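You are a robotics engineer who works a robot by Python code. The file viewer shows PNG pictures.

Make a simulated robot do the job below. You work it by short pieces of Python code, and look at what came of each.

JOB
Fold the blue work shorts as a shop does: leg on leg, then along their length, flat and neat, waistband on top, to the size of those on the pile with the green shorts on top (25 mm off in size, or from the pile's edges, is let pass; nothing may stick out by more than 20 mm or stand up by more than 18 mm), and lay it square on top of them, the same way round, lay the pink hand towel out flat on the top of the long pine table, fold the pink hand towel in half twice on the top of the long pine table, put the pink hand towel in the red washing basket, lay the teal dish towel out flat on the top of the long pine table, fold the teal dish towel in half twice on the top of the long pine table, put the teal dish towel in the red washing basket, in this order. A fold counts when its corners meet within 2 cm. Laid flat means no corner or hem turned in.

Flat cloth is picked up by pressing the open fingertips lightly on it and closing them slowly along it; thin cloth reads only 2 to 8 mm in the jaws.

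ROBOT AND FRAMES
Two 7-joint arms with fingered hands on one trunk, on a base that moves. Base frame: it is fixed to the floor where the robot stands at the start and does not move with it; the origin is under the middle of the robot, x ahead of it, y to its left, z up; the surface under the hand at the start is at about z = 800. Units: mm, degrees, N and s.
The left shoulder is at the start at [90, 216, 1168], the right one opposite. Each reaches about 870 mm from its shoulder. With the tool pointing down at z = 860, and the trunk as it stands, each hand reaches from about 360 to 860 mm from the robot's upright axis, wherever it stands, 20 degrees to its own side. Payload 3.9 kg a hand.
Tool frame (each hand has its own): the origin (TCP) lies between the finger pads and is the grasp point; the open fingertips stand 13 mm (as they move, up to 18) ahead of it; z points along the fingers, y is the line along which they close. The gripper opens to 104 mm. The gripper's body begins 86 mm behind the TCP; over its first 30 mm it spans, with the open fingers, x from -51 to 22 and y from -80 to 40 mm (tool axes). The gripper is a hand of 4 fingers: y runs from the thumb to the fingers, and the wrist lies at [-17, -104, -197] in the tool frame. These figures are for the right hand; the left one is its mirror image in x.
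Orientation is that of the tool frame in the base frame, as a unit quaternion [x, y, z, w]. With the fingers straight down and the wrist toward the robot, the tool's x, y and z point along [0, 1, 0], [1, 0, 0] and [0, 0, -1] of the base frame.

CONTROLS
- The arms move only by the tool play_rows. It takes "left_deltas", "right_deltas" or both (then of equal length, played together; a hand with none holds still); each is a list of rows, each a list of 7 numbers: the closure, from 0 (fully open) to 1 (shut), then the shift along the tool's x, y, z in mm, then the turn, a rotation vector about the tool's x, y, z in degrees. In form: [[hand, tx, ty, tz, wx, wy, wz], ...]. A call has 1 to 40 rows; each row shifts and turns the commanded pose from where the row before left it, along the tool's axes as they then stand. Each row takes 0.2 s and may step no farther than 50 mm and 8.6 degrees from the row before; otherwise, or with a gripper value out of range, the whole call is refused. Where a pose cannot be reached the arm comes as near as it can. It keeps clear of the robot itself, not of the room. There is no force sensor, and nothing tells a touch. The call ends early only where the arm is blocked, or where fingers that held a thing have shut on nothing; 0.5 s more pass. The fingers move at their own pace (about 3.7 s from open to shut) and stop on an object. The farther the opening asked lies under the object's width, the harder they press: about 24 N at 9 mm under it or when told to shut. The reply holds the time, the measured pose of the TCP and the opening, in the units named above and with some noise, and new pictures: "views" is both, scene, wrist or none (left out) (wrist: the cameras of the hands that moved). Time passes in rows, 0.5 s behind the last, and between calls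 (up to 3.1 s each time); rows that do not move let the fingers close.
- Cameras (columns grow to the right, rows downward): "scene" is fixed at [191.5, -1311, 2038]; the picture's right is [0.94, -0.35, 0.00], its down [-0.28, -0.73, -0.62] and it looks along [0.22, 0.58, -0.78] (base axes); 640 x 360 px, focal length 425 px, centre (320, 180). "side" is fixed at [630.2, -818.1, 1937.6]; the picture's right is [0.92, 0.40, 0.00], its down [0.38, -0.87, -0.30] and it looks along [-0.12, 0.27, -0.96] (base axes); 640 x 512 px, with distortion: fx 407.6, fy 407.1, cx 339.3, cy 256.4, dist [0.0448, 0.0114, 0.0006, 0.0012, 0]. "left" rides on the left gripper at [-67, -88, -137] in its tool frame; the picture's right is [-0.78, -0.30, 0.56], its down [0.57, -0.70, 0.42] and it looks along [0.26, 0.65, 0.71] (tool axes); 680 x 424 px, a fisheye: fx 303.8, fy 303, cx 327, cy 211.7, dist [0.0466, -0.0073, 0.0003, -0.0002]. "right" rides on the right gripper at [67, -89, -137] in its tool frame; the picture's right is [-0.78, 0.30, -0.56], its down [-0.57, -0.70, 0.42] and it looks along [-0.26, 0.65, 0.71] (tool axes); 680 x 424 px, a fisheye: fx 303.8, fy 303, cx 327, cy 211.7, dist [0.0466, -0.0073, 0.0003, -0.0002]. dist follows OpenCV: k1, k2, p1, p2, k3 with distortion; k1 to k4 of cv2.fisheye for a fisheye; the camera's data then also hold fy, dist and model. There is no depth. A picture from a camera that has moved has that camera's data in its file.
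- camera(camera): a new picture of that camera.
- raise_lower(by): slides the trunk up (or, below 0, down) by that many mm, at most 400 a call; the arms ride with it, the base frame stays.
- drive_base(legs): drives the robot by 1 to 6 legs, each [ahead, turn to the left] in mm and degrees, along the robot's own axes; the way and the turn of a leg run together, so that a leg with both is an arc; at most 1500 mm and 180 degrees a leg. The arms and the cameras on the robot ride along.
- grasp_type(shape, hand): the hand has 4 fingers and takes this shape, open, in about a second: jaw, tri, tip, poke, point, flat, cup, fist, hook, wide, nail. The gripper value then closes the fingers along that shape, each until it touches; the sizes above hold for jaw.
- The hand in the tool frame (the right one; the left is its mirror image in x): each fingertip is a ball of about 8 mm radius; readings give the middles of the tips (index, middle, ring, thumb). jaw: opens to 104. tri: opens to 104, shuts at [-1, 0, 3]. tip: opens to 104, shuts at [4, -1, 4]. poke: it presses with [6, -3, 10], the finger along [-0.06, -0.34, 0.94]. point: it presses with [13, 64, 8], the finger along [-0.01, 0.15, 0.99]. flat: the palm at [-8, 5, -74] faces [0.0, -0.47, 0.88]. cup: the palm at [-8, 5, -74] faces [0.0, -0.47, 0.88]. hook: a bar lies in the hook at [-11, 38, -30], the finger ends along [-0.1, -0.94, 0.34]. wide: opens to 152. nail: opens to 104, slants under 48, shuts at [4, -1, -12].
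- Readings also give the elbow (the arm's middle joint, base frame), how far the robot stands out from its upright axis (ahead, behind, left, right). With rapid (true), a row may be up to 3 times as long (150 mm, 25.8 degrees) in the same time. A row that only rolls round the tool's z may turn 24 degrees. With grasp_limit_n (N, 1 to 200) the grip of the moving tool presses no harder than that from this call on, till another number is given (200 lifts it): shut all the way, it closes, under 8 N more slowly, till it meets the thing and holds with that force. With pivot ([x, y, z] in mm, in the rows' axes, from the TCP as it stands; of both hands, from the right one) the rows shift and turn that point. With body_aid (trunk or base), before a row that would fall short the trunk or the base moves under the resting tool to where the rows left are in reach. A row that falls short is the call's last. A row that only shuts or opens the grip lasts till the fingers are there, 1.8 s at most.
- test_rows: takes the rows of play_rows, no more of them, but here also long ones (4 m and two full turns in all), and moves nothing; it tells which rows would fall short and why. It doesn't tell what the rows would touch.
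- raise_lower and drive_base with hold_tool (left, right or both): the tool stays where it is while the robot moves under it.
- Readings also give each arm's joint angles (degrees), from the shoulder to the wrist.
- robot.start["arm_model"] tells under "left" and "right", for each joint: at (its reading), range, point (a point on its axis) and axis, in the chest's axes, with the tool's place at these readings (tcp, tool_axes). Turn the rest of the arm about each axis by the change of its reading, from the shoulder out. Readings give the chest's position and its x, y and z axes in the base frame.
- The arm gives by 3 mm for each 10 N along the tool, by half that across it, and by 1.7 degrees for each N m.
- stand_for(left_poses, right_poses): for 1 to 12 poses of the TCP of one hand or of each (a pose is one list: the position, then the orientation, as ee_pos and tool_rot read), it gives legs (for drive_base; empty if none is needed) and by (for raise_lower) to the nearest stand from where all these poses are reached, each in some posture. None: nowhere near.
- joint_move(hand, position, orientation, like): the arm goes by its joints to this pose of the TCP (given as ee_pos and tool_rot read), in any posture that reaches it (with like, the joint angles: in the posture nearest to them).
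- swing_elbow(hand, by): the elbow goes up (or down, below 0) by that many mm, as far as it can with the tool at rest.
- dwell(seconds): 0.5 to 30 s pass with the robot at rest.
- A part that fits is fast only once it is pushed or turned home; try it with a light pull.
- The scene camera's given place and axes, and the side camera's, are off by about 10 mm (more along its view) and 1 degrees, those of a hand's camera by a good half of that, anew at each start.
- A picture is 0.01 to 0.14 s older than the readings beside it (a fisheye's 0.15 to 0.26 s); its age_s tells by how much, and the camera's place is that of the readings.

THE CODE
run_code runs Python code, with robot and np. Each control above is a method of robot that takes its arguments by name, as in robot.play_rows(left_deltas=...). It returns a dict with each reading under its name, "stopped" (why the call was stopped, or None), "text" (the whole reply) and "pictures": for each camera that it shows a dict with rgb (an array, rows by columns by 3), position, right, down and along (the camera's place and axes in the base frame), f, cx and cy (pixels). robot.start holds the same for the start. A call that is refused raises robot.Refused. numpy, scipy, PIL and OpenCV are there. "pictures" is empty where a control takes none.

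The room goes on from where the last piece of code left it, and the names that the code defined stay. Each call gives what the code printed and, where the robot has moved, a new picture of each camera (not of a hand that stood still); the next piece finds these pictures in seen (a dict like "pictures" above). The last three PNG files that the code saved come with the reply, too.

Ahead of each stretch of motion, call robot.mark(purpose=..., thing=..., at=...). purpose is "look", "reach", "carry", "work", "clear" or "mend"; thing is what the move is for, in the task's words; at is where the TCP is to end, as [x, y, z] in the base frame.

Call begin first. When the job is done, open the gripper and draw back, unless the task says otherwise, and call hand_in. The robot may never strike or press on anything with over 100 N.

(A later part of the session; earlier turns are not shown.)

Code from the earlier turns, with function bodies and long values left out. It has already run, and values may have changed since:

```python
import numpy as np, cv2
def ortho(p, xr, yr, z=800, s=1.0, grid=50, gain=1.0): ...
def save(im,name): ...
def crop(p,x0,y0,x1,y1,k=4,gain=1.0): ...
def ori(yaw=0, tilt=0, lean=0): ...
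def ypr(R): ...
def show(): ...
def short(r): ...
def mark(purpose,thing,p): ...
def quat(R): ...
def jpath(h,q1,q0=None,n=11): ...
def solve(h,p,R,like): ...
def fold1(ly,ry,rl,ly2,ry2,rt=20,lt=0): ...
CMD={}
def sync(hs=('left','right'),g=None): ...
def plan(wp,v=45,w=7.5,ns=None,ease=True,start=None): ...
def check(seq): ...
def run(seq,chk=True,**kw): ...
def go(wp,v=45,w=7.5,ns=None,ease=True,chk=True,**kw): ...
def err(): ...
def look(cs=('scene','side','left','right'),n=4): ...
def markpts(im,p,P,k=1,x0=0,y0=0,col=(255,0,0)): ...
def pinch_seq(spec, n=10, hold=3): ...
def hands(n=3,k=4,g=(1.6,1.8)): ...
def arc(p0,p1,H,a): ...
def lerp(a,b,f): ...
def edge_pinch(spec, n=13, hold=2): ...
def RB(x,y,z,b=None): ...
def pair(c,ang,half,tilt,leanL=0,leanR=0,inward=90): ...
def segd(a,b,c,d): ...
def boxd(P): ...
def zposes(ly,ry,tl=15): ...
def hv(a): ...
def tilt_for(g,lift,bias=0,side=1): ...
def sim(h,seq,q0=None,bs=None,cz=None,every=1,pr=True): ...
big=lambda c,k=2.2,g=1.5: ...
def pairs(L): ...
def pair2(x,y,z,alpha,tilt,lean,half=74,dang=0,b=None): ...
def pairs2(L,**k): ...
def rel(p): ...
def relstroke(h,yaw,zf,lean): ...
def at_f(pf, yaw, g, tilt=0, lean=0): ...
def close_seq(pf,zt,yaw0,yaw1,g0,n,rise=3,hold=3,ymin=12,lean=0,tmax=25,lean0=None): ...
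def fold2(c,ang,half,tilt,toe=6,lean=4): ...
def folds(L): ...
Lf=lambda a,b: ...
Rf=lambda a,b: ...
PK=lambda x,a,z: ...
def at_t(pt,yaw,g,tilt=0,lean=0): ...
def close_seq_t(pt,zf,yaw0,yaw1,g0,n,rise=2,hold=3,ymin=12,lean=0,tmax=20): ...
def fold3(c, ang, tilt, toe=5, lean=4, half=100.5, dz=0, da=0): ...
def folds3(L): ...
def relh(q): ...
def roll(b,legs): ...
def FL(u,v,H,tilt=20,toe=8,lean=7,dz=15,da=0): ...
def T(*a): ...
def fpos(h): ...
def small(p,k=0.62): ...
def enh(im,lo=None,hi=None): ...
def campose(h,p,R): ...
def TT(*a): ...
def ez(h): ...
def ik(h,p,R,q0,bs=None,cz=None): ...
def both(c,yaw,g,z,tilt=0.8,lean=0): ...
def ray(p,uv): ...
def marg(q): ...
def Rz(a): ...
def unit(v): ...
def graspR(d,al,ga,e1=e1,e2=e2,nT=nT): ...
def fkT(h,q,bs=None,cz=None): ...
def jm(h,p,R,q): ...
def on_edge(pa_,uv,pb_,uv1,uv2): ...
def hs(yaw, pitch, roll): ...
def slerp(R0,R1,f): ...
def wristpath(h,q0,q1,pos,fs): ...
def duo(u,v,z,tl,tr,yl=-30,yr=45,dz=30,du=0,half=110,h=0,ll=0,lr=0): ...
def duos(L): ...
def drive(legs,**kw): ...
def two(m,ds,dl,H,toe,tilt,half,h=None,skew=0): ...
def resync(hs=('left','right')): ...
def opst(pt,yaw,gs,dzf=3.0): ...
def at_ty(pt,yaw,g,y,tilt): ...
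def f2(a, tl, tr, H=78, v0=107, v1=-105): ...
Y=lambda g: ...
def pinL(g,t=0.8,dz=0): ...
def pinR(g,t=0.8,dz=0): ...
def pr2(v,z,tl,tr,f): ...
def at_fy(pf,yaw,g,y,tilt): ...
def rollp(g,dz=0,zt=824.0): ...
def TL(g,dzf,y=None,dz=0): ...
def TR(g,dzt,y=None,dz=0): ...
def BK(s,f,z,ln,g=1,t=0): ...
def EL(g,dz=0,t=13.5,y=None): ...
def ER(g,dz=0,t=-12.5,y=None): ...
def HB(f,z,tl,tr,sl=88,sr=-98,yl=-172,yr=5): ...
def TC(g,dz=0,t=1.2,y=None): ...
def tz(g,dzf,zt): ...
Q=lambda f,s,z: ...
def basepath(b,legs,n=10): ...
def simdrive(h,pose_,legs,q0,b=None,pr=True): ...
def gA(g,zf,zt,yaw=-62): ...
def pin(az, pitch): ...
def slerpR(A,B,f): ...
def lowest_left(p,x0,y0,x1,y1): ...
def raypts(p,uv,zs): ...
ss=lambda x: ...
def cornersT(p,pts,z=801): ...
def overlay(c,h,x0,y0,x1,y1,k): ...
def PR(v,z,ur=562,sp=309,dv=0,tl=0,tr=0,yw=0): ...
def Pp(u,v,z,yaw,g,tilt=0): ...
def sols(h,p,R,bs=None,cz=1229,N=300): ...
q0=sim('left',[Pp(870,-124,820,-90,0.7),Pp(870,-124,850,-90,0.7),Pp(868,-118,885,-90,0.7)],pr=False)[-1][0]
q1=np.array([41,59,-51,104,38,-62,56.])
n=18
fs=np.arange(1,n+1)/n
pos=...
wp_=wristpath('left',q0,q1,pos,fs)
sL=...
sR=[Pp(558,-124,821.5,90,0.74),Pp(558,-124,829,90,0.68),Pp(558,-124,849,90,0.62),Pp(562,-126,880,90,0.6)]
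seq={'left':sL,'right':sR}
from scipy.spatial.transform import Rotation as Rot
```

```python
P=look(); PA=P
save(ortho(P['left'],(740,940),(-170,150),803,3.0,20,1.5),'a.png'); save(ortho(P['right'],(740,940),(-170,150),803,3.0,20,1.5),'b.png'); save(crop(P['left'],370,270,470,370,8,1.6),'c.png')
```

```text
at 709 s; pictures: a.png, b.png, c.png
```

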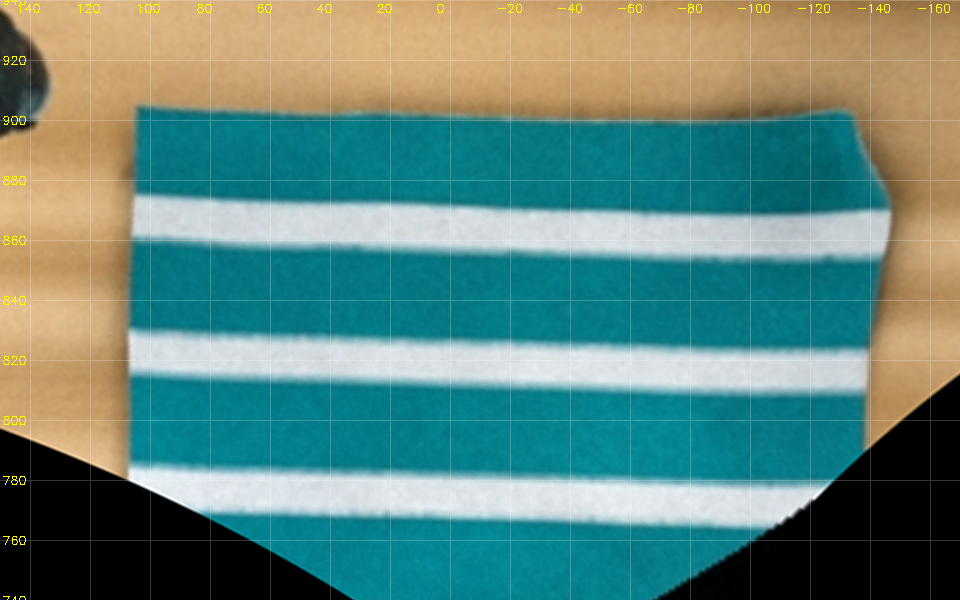

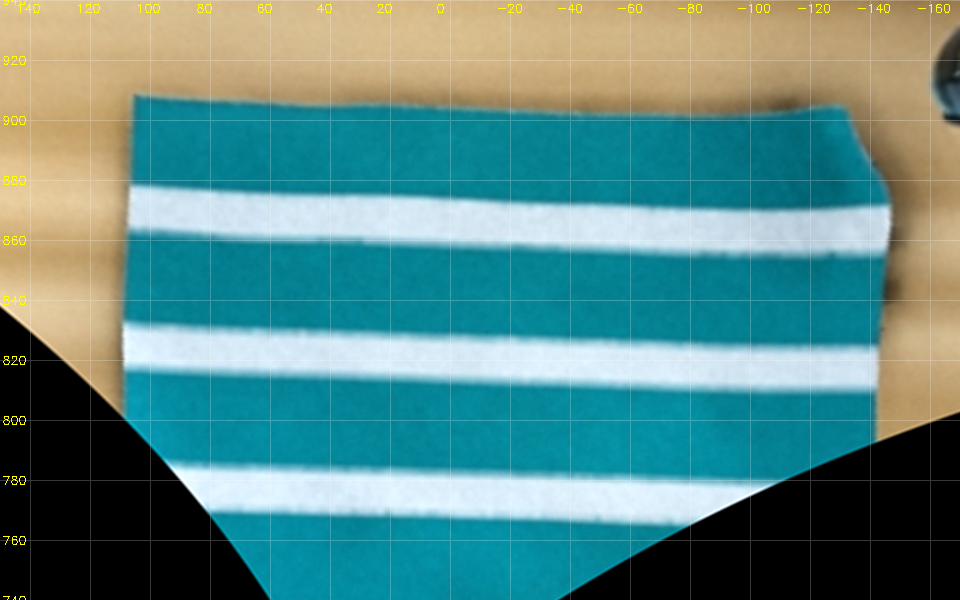

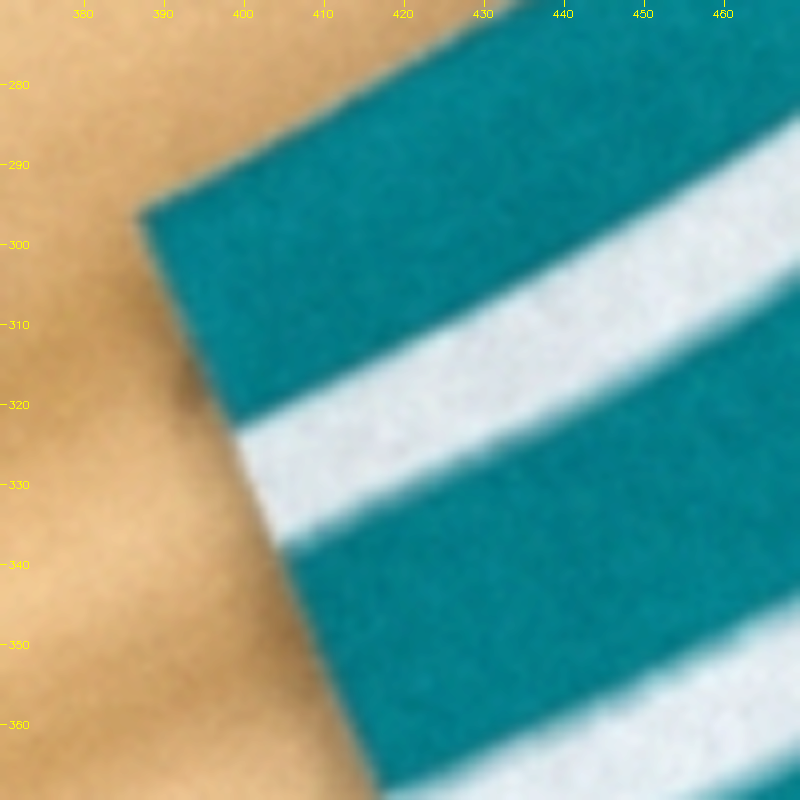

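```python
mark('reach','teal dish towel',(665,-112,930))
r=drive([[-225,0]]); show(); resync()
P=look(); PB=P
save(ortho(P['left'],(520,940),(-180,160),803,2.6,20,1.5),'a.png'); save(ortho(P['right'],(520,940),(-180,160),803,2.6,20,1.5),'b.png'); save(ortho(P['side'],(520,940),(-180,160),803,2.6,20,1.2),'c.png')
```

```text
t 710.8 stopped None base [  24.2 -126.9   -0.2] chest z 1230.3
left [668.8  94.2 930.6] ypr [-0.3  0.4  0.3] gap 40.9 q [63.0, 69.0, -81.0, 105.0, 44.0, -50.0, 71.0] elb [ 297.  318. 1219.]
   tips [[-8.6, 29.3, 3.7], [10.7, 29.1, 4.4], [31.7, 27.6, 1.1], [0.1, -29.6, 3.0]]
right [ 668.8 -111.3  931.3] ypr [-0.1 -0.3  0.4] gap 40.3 q [69.0, 33.0, -79.0, 90.0, 38.0, -69.0, 82.0] elb [ 383. -425. 1166.]
   tips [[9.3, 27.9, 4.2], [-10.9, 27.9, 3.6], [-31.9, 28.8, 0.7], [-0.1, -28.8, 2.9]]
at 711 s; pictures: scene, right, left, side, a.png, b.png, c.png
```

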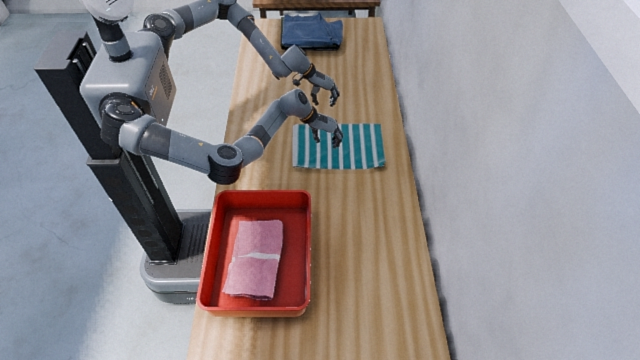

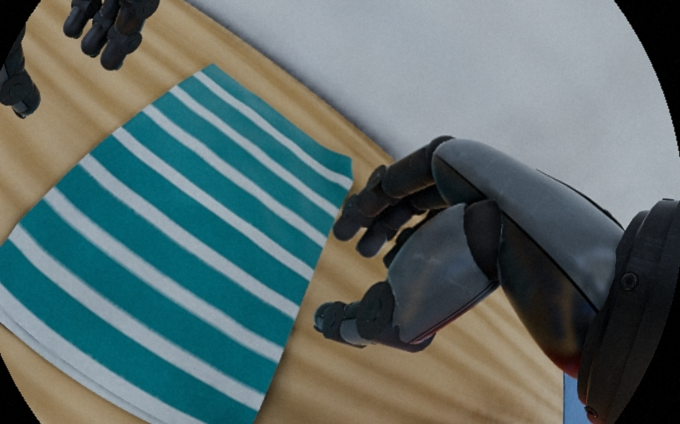

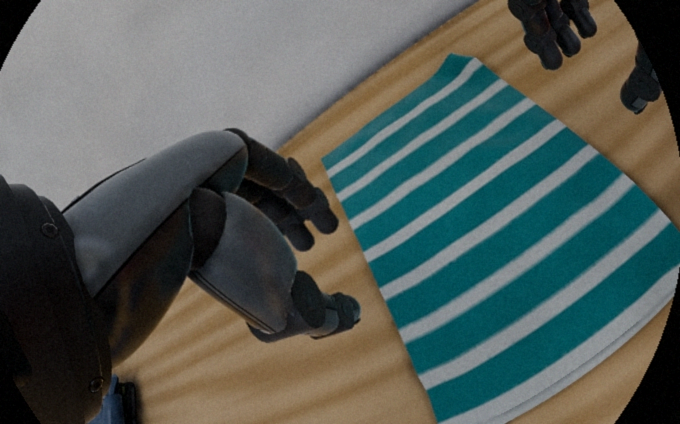

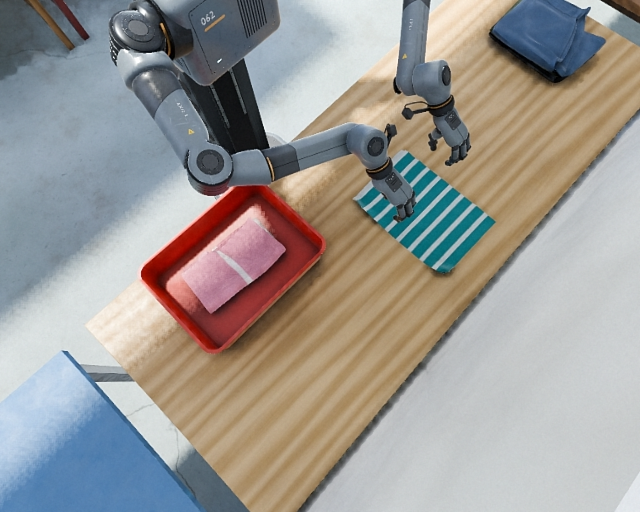

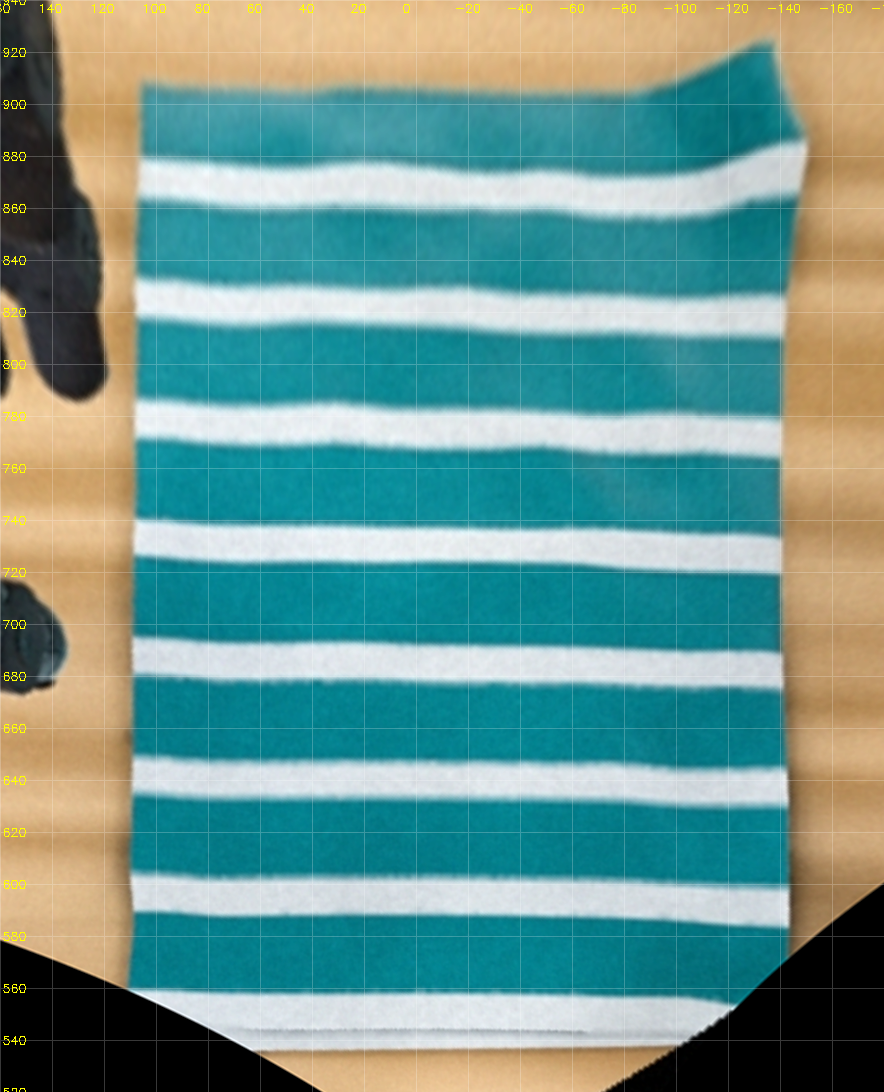

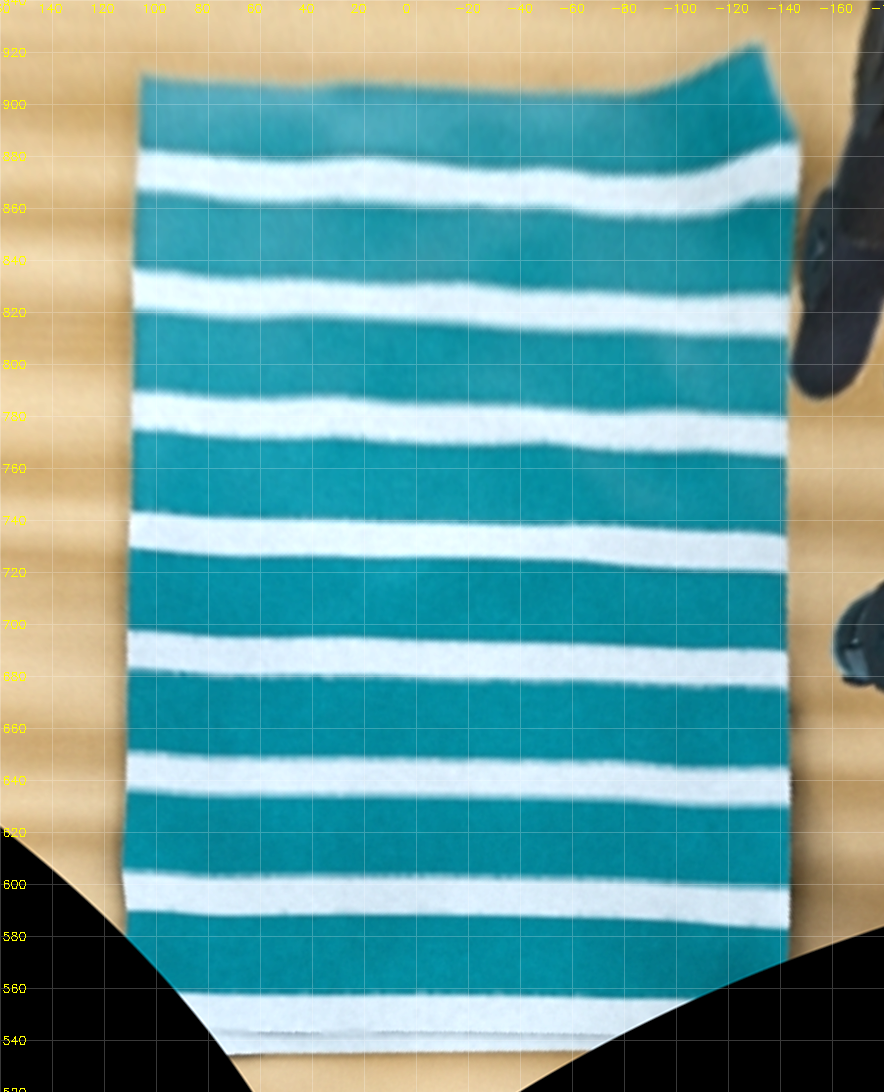

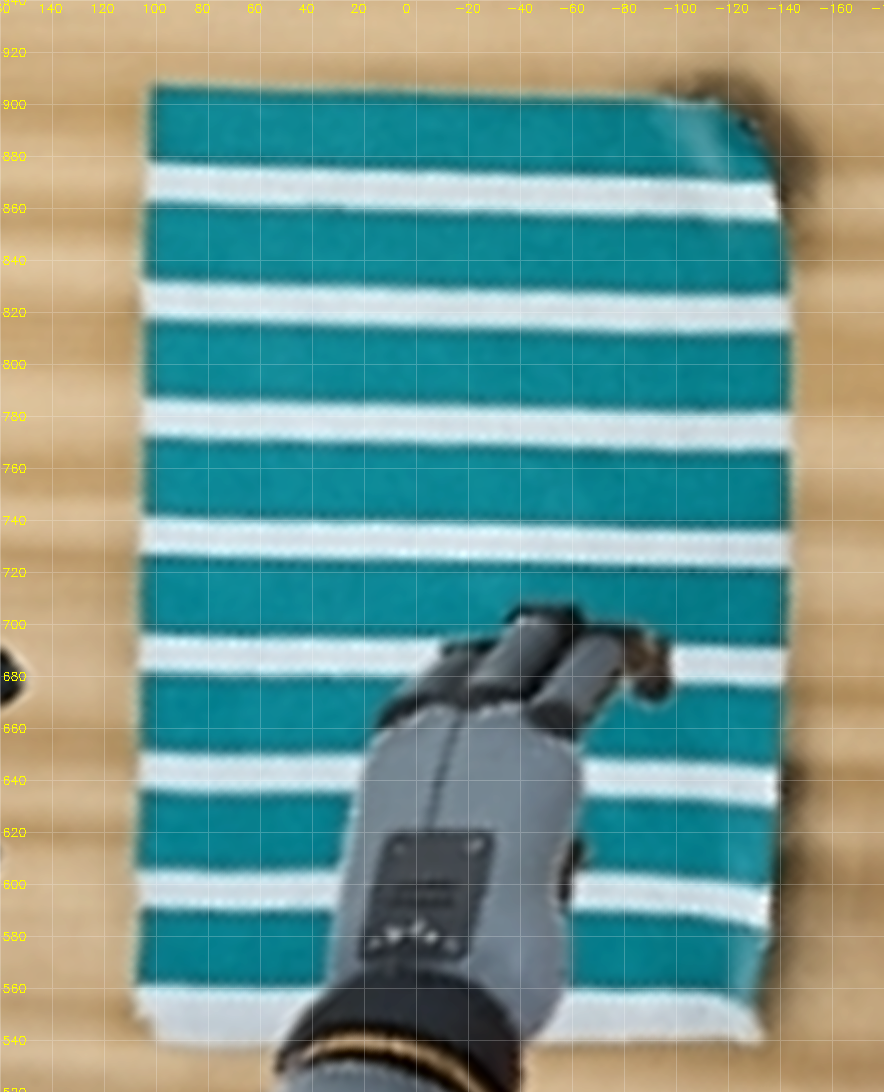

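```python
cL=np.array([720.5,92.]); cR=np.array([720.5,-122.])
mark('reach','teal dish towel',(720.5,-122,813))
seq=plan({'left':[both([708,93],0,0.6,880),both(cL,0,0.6,835),both(cL,0,0.6,818)],'right':[both([708,-119],0,0.6,880),both(cR,0,0.6,835),both(cR,0,0.6,818)]},ns=[3,3,3],ease=False)
r=run(seq); show(); err()
```

```text
t 713.5 stopped None base [  24.2 -126.9   -0.2] chest z 1231.1
left [721.5  91.8 820.9] ypr [ 0.1  0.6 -0.1] gap 40.9 q [58.0, 51.0, -84.0, 79.0, 38.0, -38.0, 70.0] elb [ 332.  265. 1153.]
   tips [[-8.6, 29.3, 3.7], [10.7, 29.1, 4.4], [31.7, 27.6, 1.1], [0.1, -29.6, 3.0]]
right [ 721.1 -122.5  822.2] ypr [-0.1  0.6  0. ] gap 40.3 q [64.0, 21.0, -84.0, 64.0, 34.0, -52.0, 79.0] elb [ 376. -374. 1121.]
   tips [[9.3, 27.9, 4.2], [-10.9, 27.9, 3.6], [-31.9, 28.8, 0.7], [-0.1, -28.8, 2.9]]
left cmd [720.5  92.  821.5] g 0.60 err [ 1.1 -0.2 -0.6] rot [ 0.2 -0.1 -0.1] gap 40.9 
    tipsT [[750.9, 83.3, 817.5], [750.7, 102.6, 816.8], [749.1, 123.6, 820.0], [692.0, 91.8, 817.6]] 
    tool [[-8.6, 29.3, 3.7], [10.7, 29.1, 4.4], [31.7, 27.6, 1.1], [0.1, -29.6, 3.0]]
right cmd [ 720.5 -122.   821.5] g 0.60 err [ 0.6 -0.5  0.7] rot [0.2 0.  0.1] gap 40.3 
    tipsT [[749.0, -113.3, 818.3], [749.0, -133.5, 818.9], [749.8, -154.5, 821.8], [692.3, -122.6, 819.0]] 
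    tool [[9.3, 27.9, 4.2], [-10.9, 27.9, 3.6], [-31.9, 28.8, 0.7], [-0.1, -28.8, 2.9]]
at 714 s; pictures: scene, right, left, side
```

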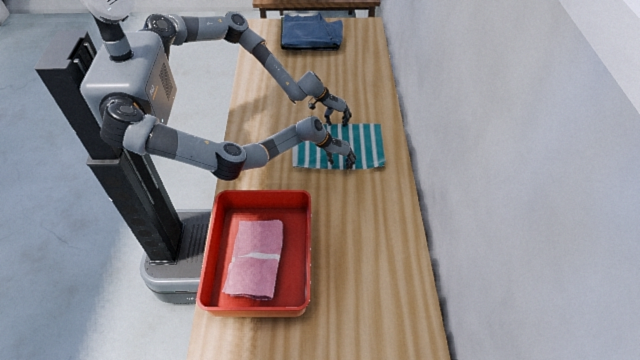

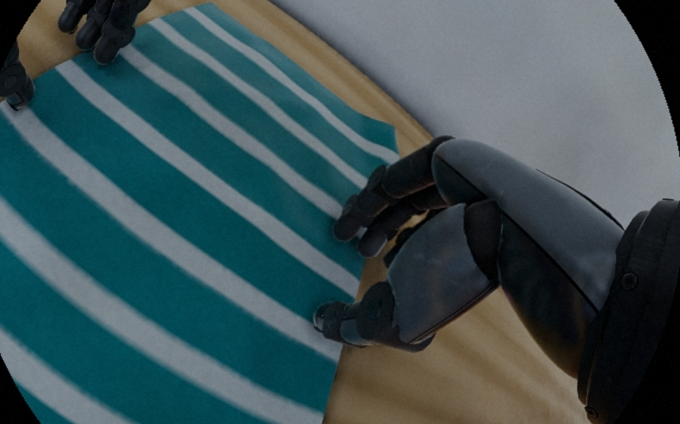

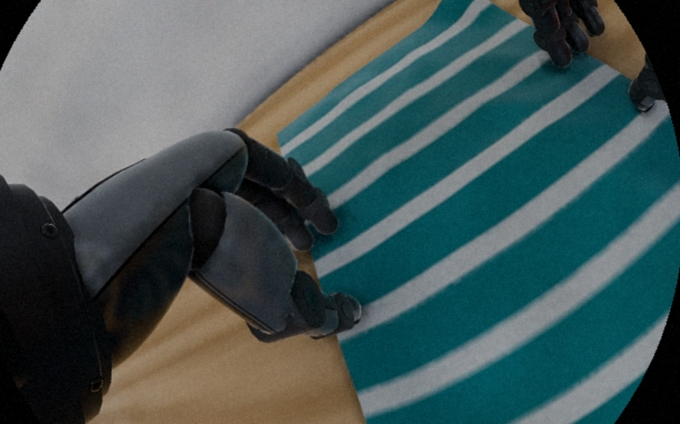

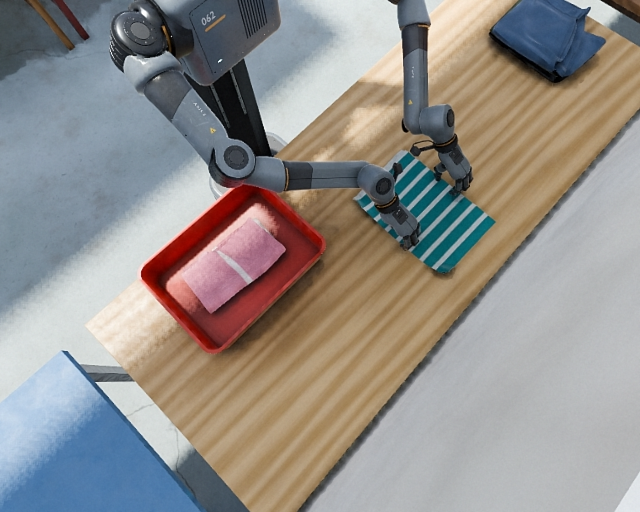

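```python
P=look()
save(ortho(P['left'],(620,820),(-170,150),804,3.0,20,1.7),'a.png'); save(ortho(P['right'],(620,820),(-170,150),804,3.0,20,1.7),'b.png')
```

```text
at 714 s; pictures: a.png, b.png
```

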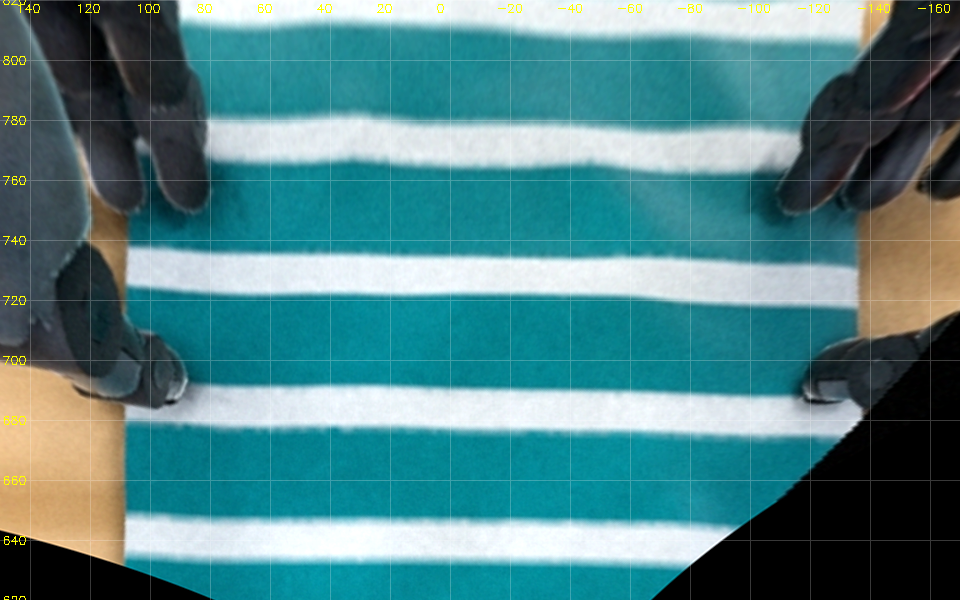

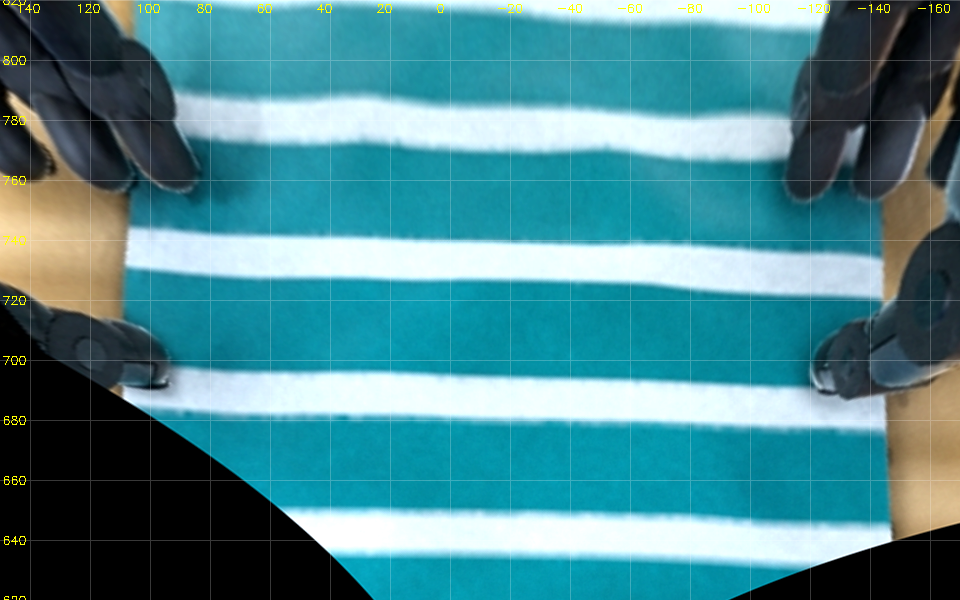

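```python
cL=np.array([719.3,92.]); cR=np.array([719.8,-122.])
mark('reach','teal dish towel',(720,-122,814))
seq=plan({'left':[both(cL,0,0.6,808.5)],'right':[both(cR,0,0.6,810.5)]},ns=[3],ease=False)
r=run(seq); err()
```

```text
left cmd [719.3  92.  812. ] g 0.60 err [ 1.7 -0.1  2.1] rot [ 0.2 -0.1 -0.1] gap 41.5 
    tipsT [[750.3, 83.4, 810.7], [750.1, 102.7, 810.0], [748.5, 123.7, 813.2], [691.4, 92.0, 810.8]] 
    tool [[-8.6, 29.3, 3.7], [10.7, 29.1, 4.4], [31.7, 27.6, 1.1], [0.1, -29.6, 3.0]]
right cmd [ 719.8 -122.   814. ] g 0.60 err [-0.2  0.1  1.4] rot [0.2 0.1 0. ] gap 40.3 
    tipsT [[747.5, -112.6, 811.5], [747.5, -132.8, 812.1], [748.3, -153.8, 815.0], [690.8, -122.0, 812.2]] 
    tool [[9.3, 27.9, 4.2], [-10.9, 27.9, 3.6], [-31.9, 28.8, 0.7], [-0.1, -28.8, 2.9]]
at 715 s; pictures: scene, right, left, side
```

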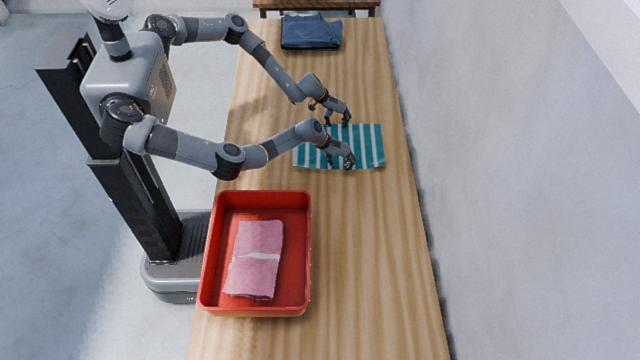

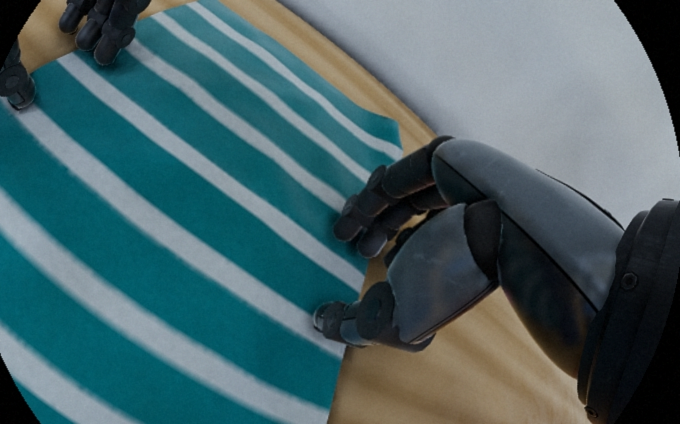

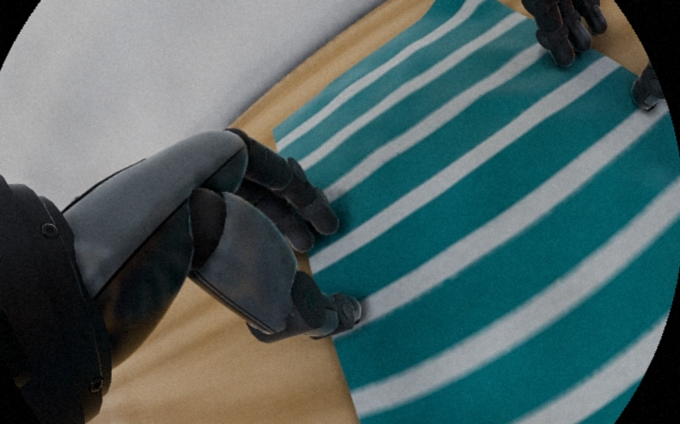

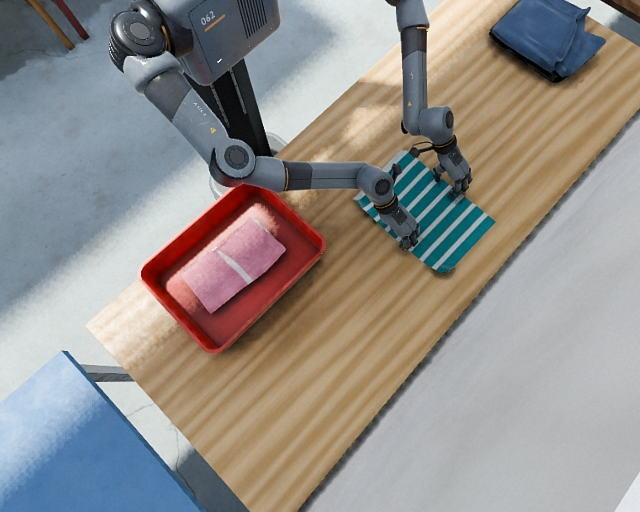

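```python
mark('work','teal dish towel',(720,-122,813))
gs=[0.6]+list(np.round(np.arange(0.64,1.001,0.04),2))+[1,1,1]
seq={'left':[both(cL,0,g,808.9) for g in gs],'right':[both(cR,0,g,809.2) for g in gs]}
r=run(seq,grasp_limit_n=15); err()
P=look()
save(crop(P['left'],220,170,480,400,4,1.7),'a.png'); save(crop(P['right'],200,170,460,400,4,1.7),'b.png'); save(ortho(P['side'],(520,940),(-180,160),803,2.6,20,1.2),'c.png')
```

```text
left cmd [719.3  92.  812.4] g 1.00 err [1.4 0.2 1. ] rot [ 0.1 -0.2 -0.1] gap 8.7 
    tipsT [[732.7, 84.7, 810.5], [731.0, 103.4, 810.7], [727.3, 122.7, 812.4], [715.5, 90.8, 812.4]] 
    tool [[-7.6, 12.0, 3.1], [11.1, 10.3, 2.8], [30.4, 6.7, 1.0], [-1.4, -5.2, 0.9]]
right cmd [ 719.8 -122.   812.7] g 1.00 err [ 0.2 -0.2  1.4] rot [0.2 0.1 0. ] gap 0.0 
    tipsT [[724.0, -115.6, 809.7], [723.4, -134.1, 810.2], [720.0, -150.3, 814.1], [717.2, -123.3, 811.5]] 
    tool [[6.6, 4.0, 4.5], [-11.9, 3.4, 3.9], [-28.1, 0.0, -0.1], [-1.1, -2.8, 2.6]]
at 719 s; pictures: scene, right, left, side, a.png, b.png, c.png
```

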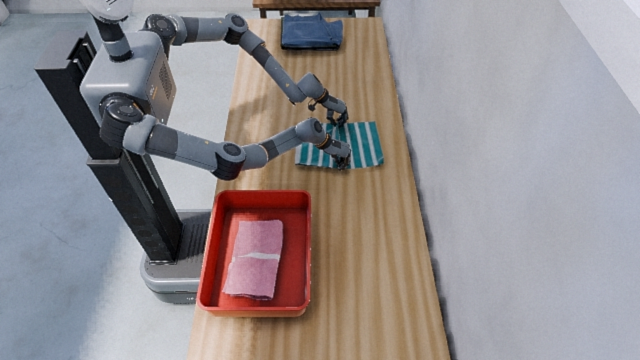

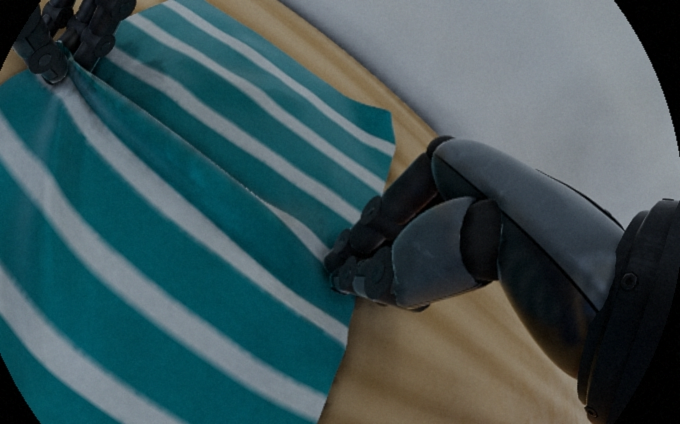

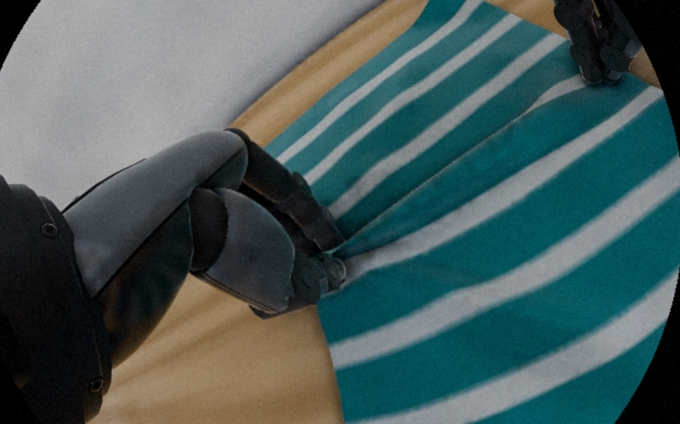

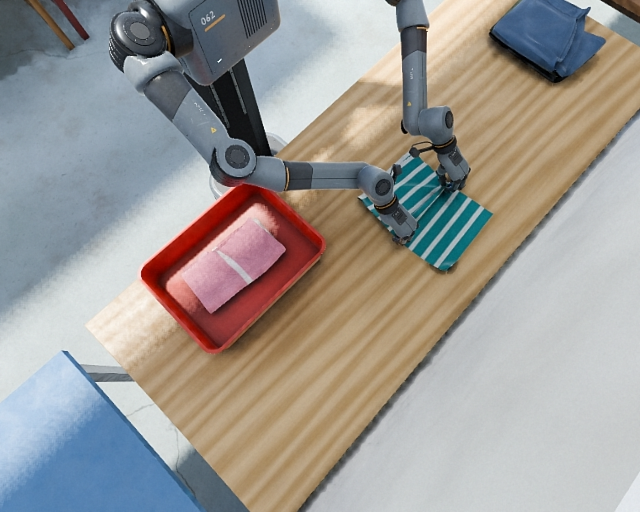

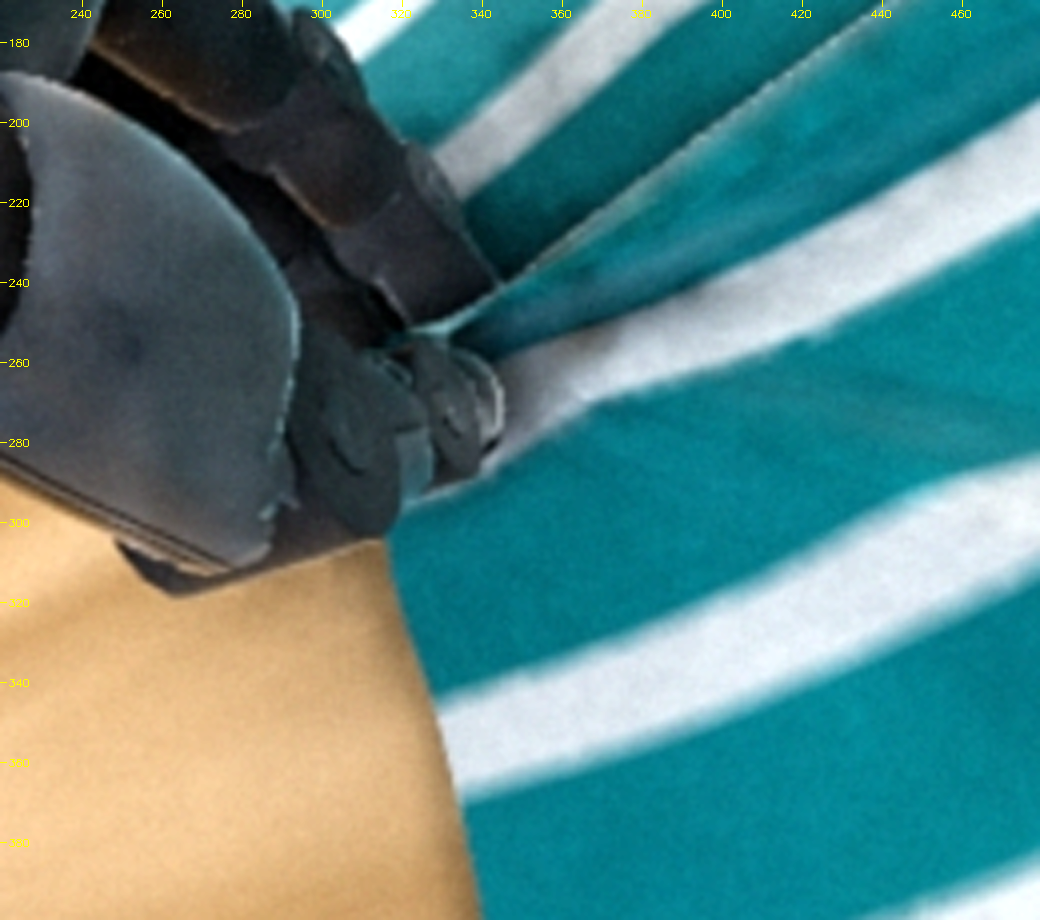

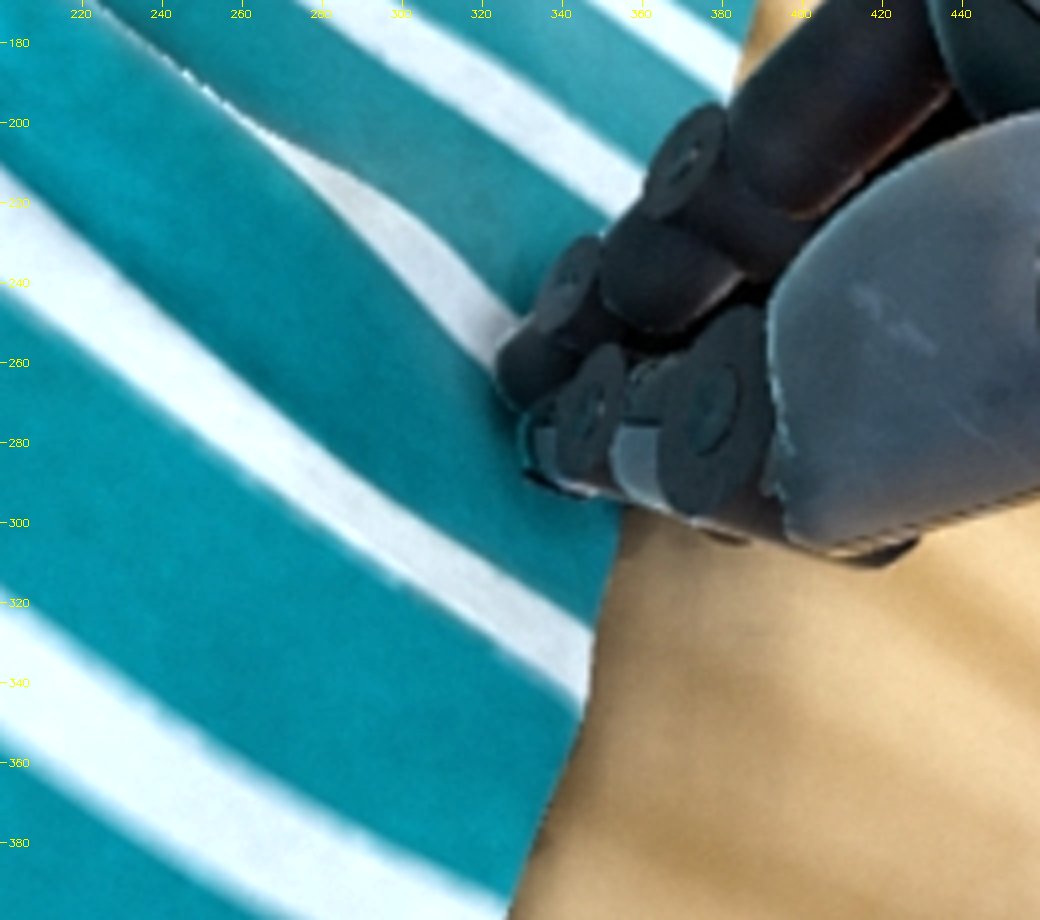

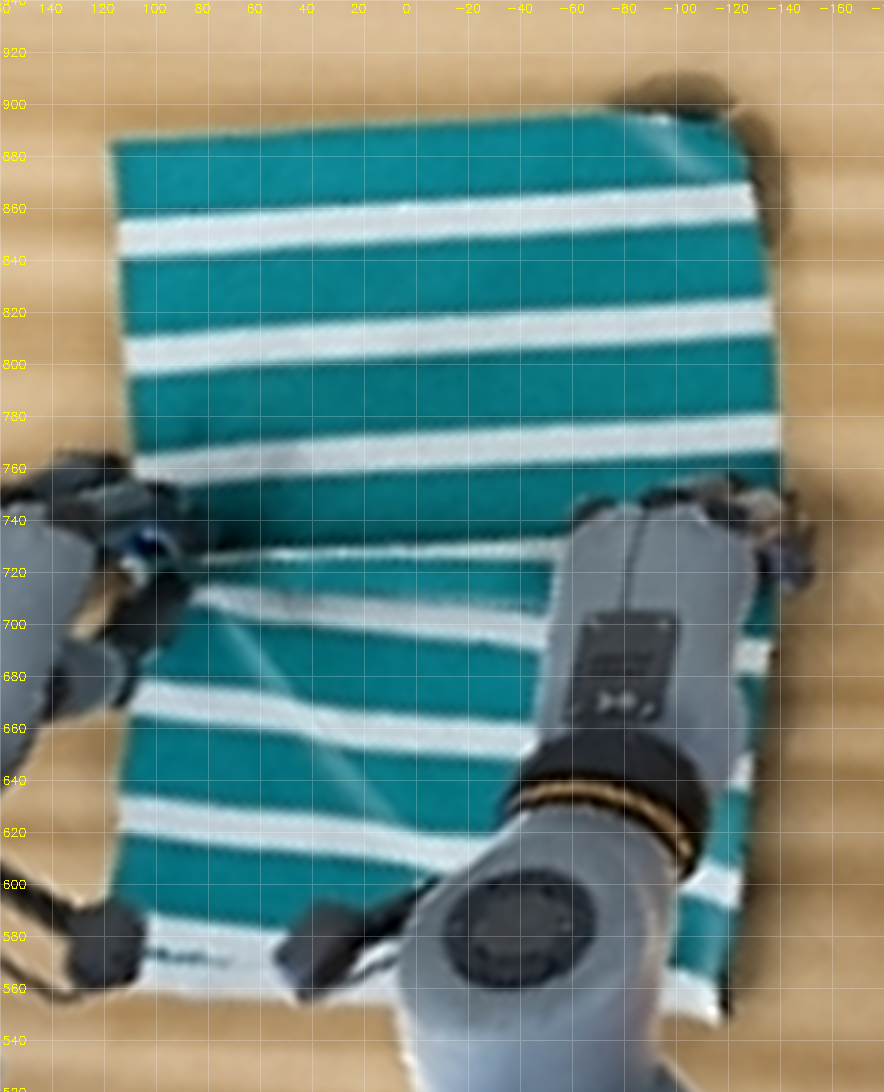

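```python
save(ortho(P['right'],(620,820),(-170,150),806,3.0,20,1.7),'a.png'); save(ortho(P['left'],(620,820),(-170,150),802,3.0,20,1.7),'b.png')
```

```text
at 719 s; pictures: a.png, b.png
```

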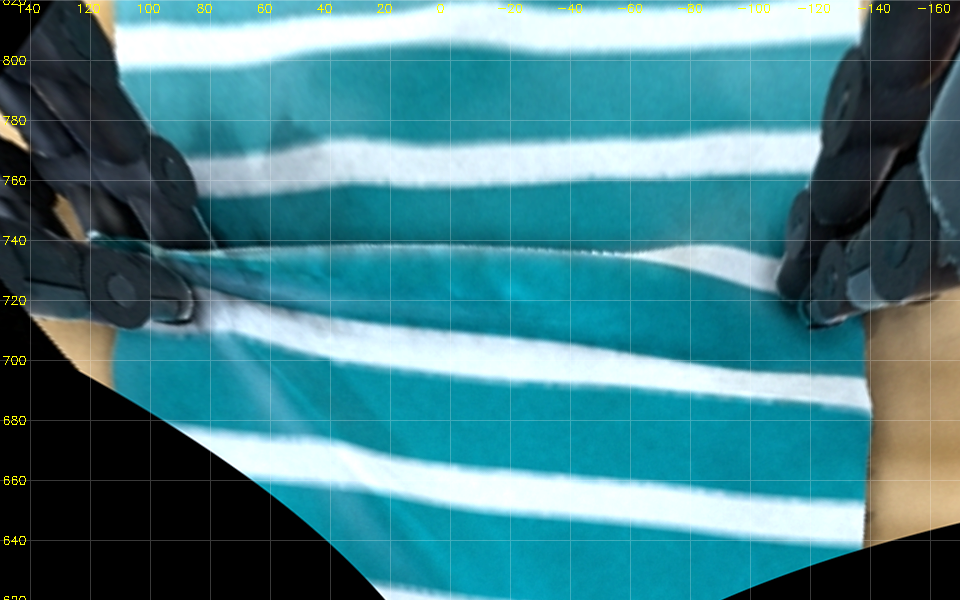

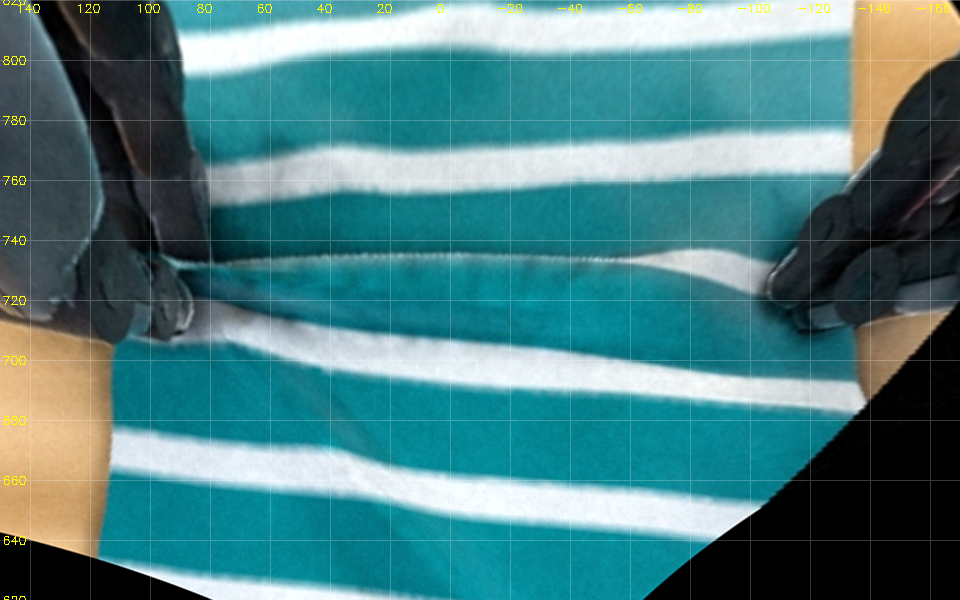

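```python
cR=np.array([719.0,-118.])
mark('mend','teal dish towel',(719,-118,810))
sR=[both([719.8,-122],0,1,816),both([719.5,-121],0,0.9,821),both(cR,0,0.8,822),both(cR,0,0.72,822),both(cR,0,0.65,822),both(cR,0,0.6,822),both(cR,0,0.6,821),both(cR,0,0.6,819),both(cR,0,0.6,814),both(cR,0,0.6,809),both(cR,0,0.6,806.5)]
r=run({'right':sR}); err()
```

```text
left cmd [719.3  92.  812.4] g 1.00 err [1.1 0.2 1.1] rot [ 0.1 -0.2 -0.1] gap 8.7 
    tipsT [[732.4, 84.7, 810.6], [730.6, 103.4, 810.8], [727.0, 122.7, 812.5], [715.1, 90.8, 812.5]] 
    tool [[-7.6, 12.0, 3.1], [11.1, 10.3, 2.8], [30.4, 6.7, 1.0], [-1.4, -5.2, 0.9]]
right cmd [ 719. -118.  810.] g 0.60 err [0.6 0.4 4.2] rot [0.3 0.1 0. ] gap 41.5 
    tipsT [[747.1, -108.6, 810.6], [748.3, -128.5, 810.6], [749.1, -149.2, 814.0], [689.2, -118.7, 812.8]] 
    tool [[9.0, 27.5, 3.8], [-10.9, 28.8, 3.8], [-31.6, 29.6, 0.4], [-1.2, -30.3, 1.1]]
at 723 s; pictures: scene, right, side
```

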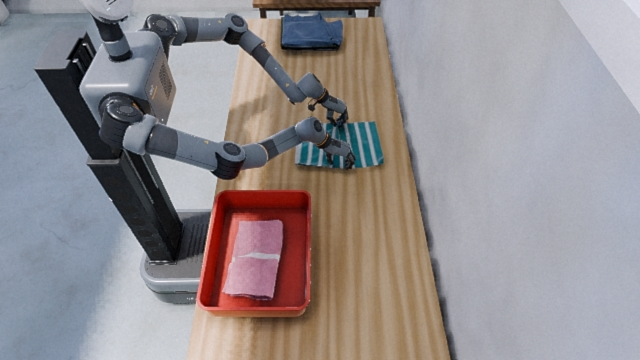

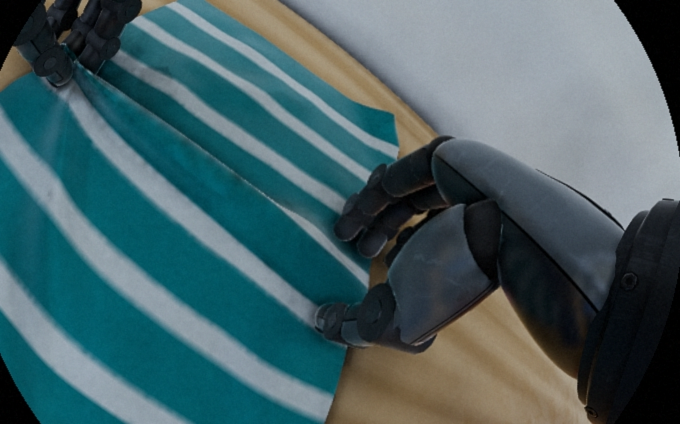

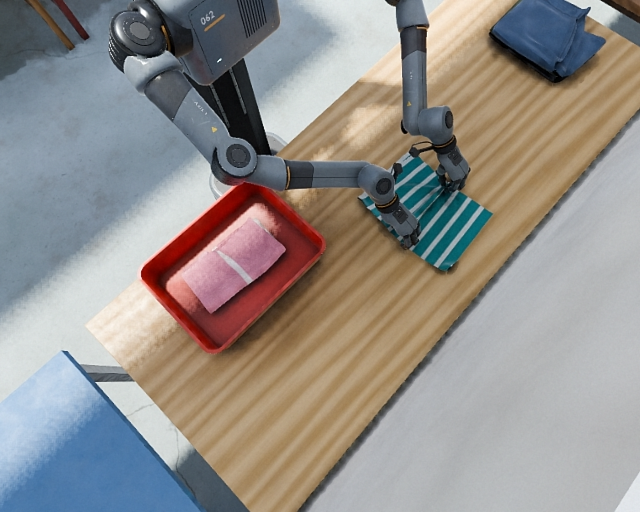

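```python
mark('work','teal dish towel',(719,-118,811))
gs=list(np.round(np.arange(0.64,1.001,0.04),2))+[1,1,1]
r=run({'right':[both(cR,0,g,806.8) for g in gs]},grasp_limit_n=15); err()
P=look()
save(crop(P['left'],480,0,680,160,5,1.7),'a.png'); save(crop(P['right'],200,170,460,400,4,1.7),'b.png'); save(ortho(P['side'],(520,940),(-180,160),803,2.6,20,1.2),'c.png')
```

```text
left cmd [719.3  92.  812.4] g 1.00 err [1.2 0.3 1. ] rot [ 0.1 -0.2 -0.1] gap 8.7 
    tipsT [[732.5, 84.7, 810.5], [730.7, 103.4, 810.7], [727.1, 122.7, 812.4], [715.2, 90.9, 812.4]] 
    tool [[-7.6, 12.0, 3.1], [11.1, 10.3, 2.8], [30.4, 6.7, 1.0], [-1.4, -5.2, 0.9]]
right cmd [ 719.  -118.   810.3] g 1.00 err [1.1 1.1 3. ] rot [0.  0.1 0. ] gap 10.4 
    tipsT [[731.3, -109.2, 810.2], [732.6, -127.4, 811.2], [729.0, -147.4, 813.1], [715.3, -116.0, 813.5]] 
    tool [[7.7, 11.2, 3.3], [-10.5, 12.6, 2.3], [-30.5, 9.0, 0.3], [0.9, -4.7, -0.3]]
at 727 s; pictures: scene, right, side, a.png, b.png, c.png
```

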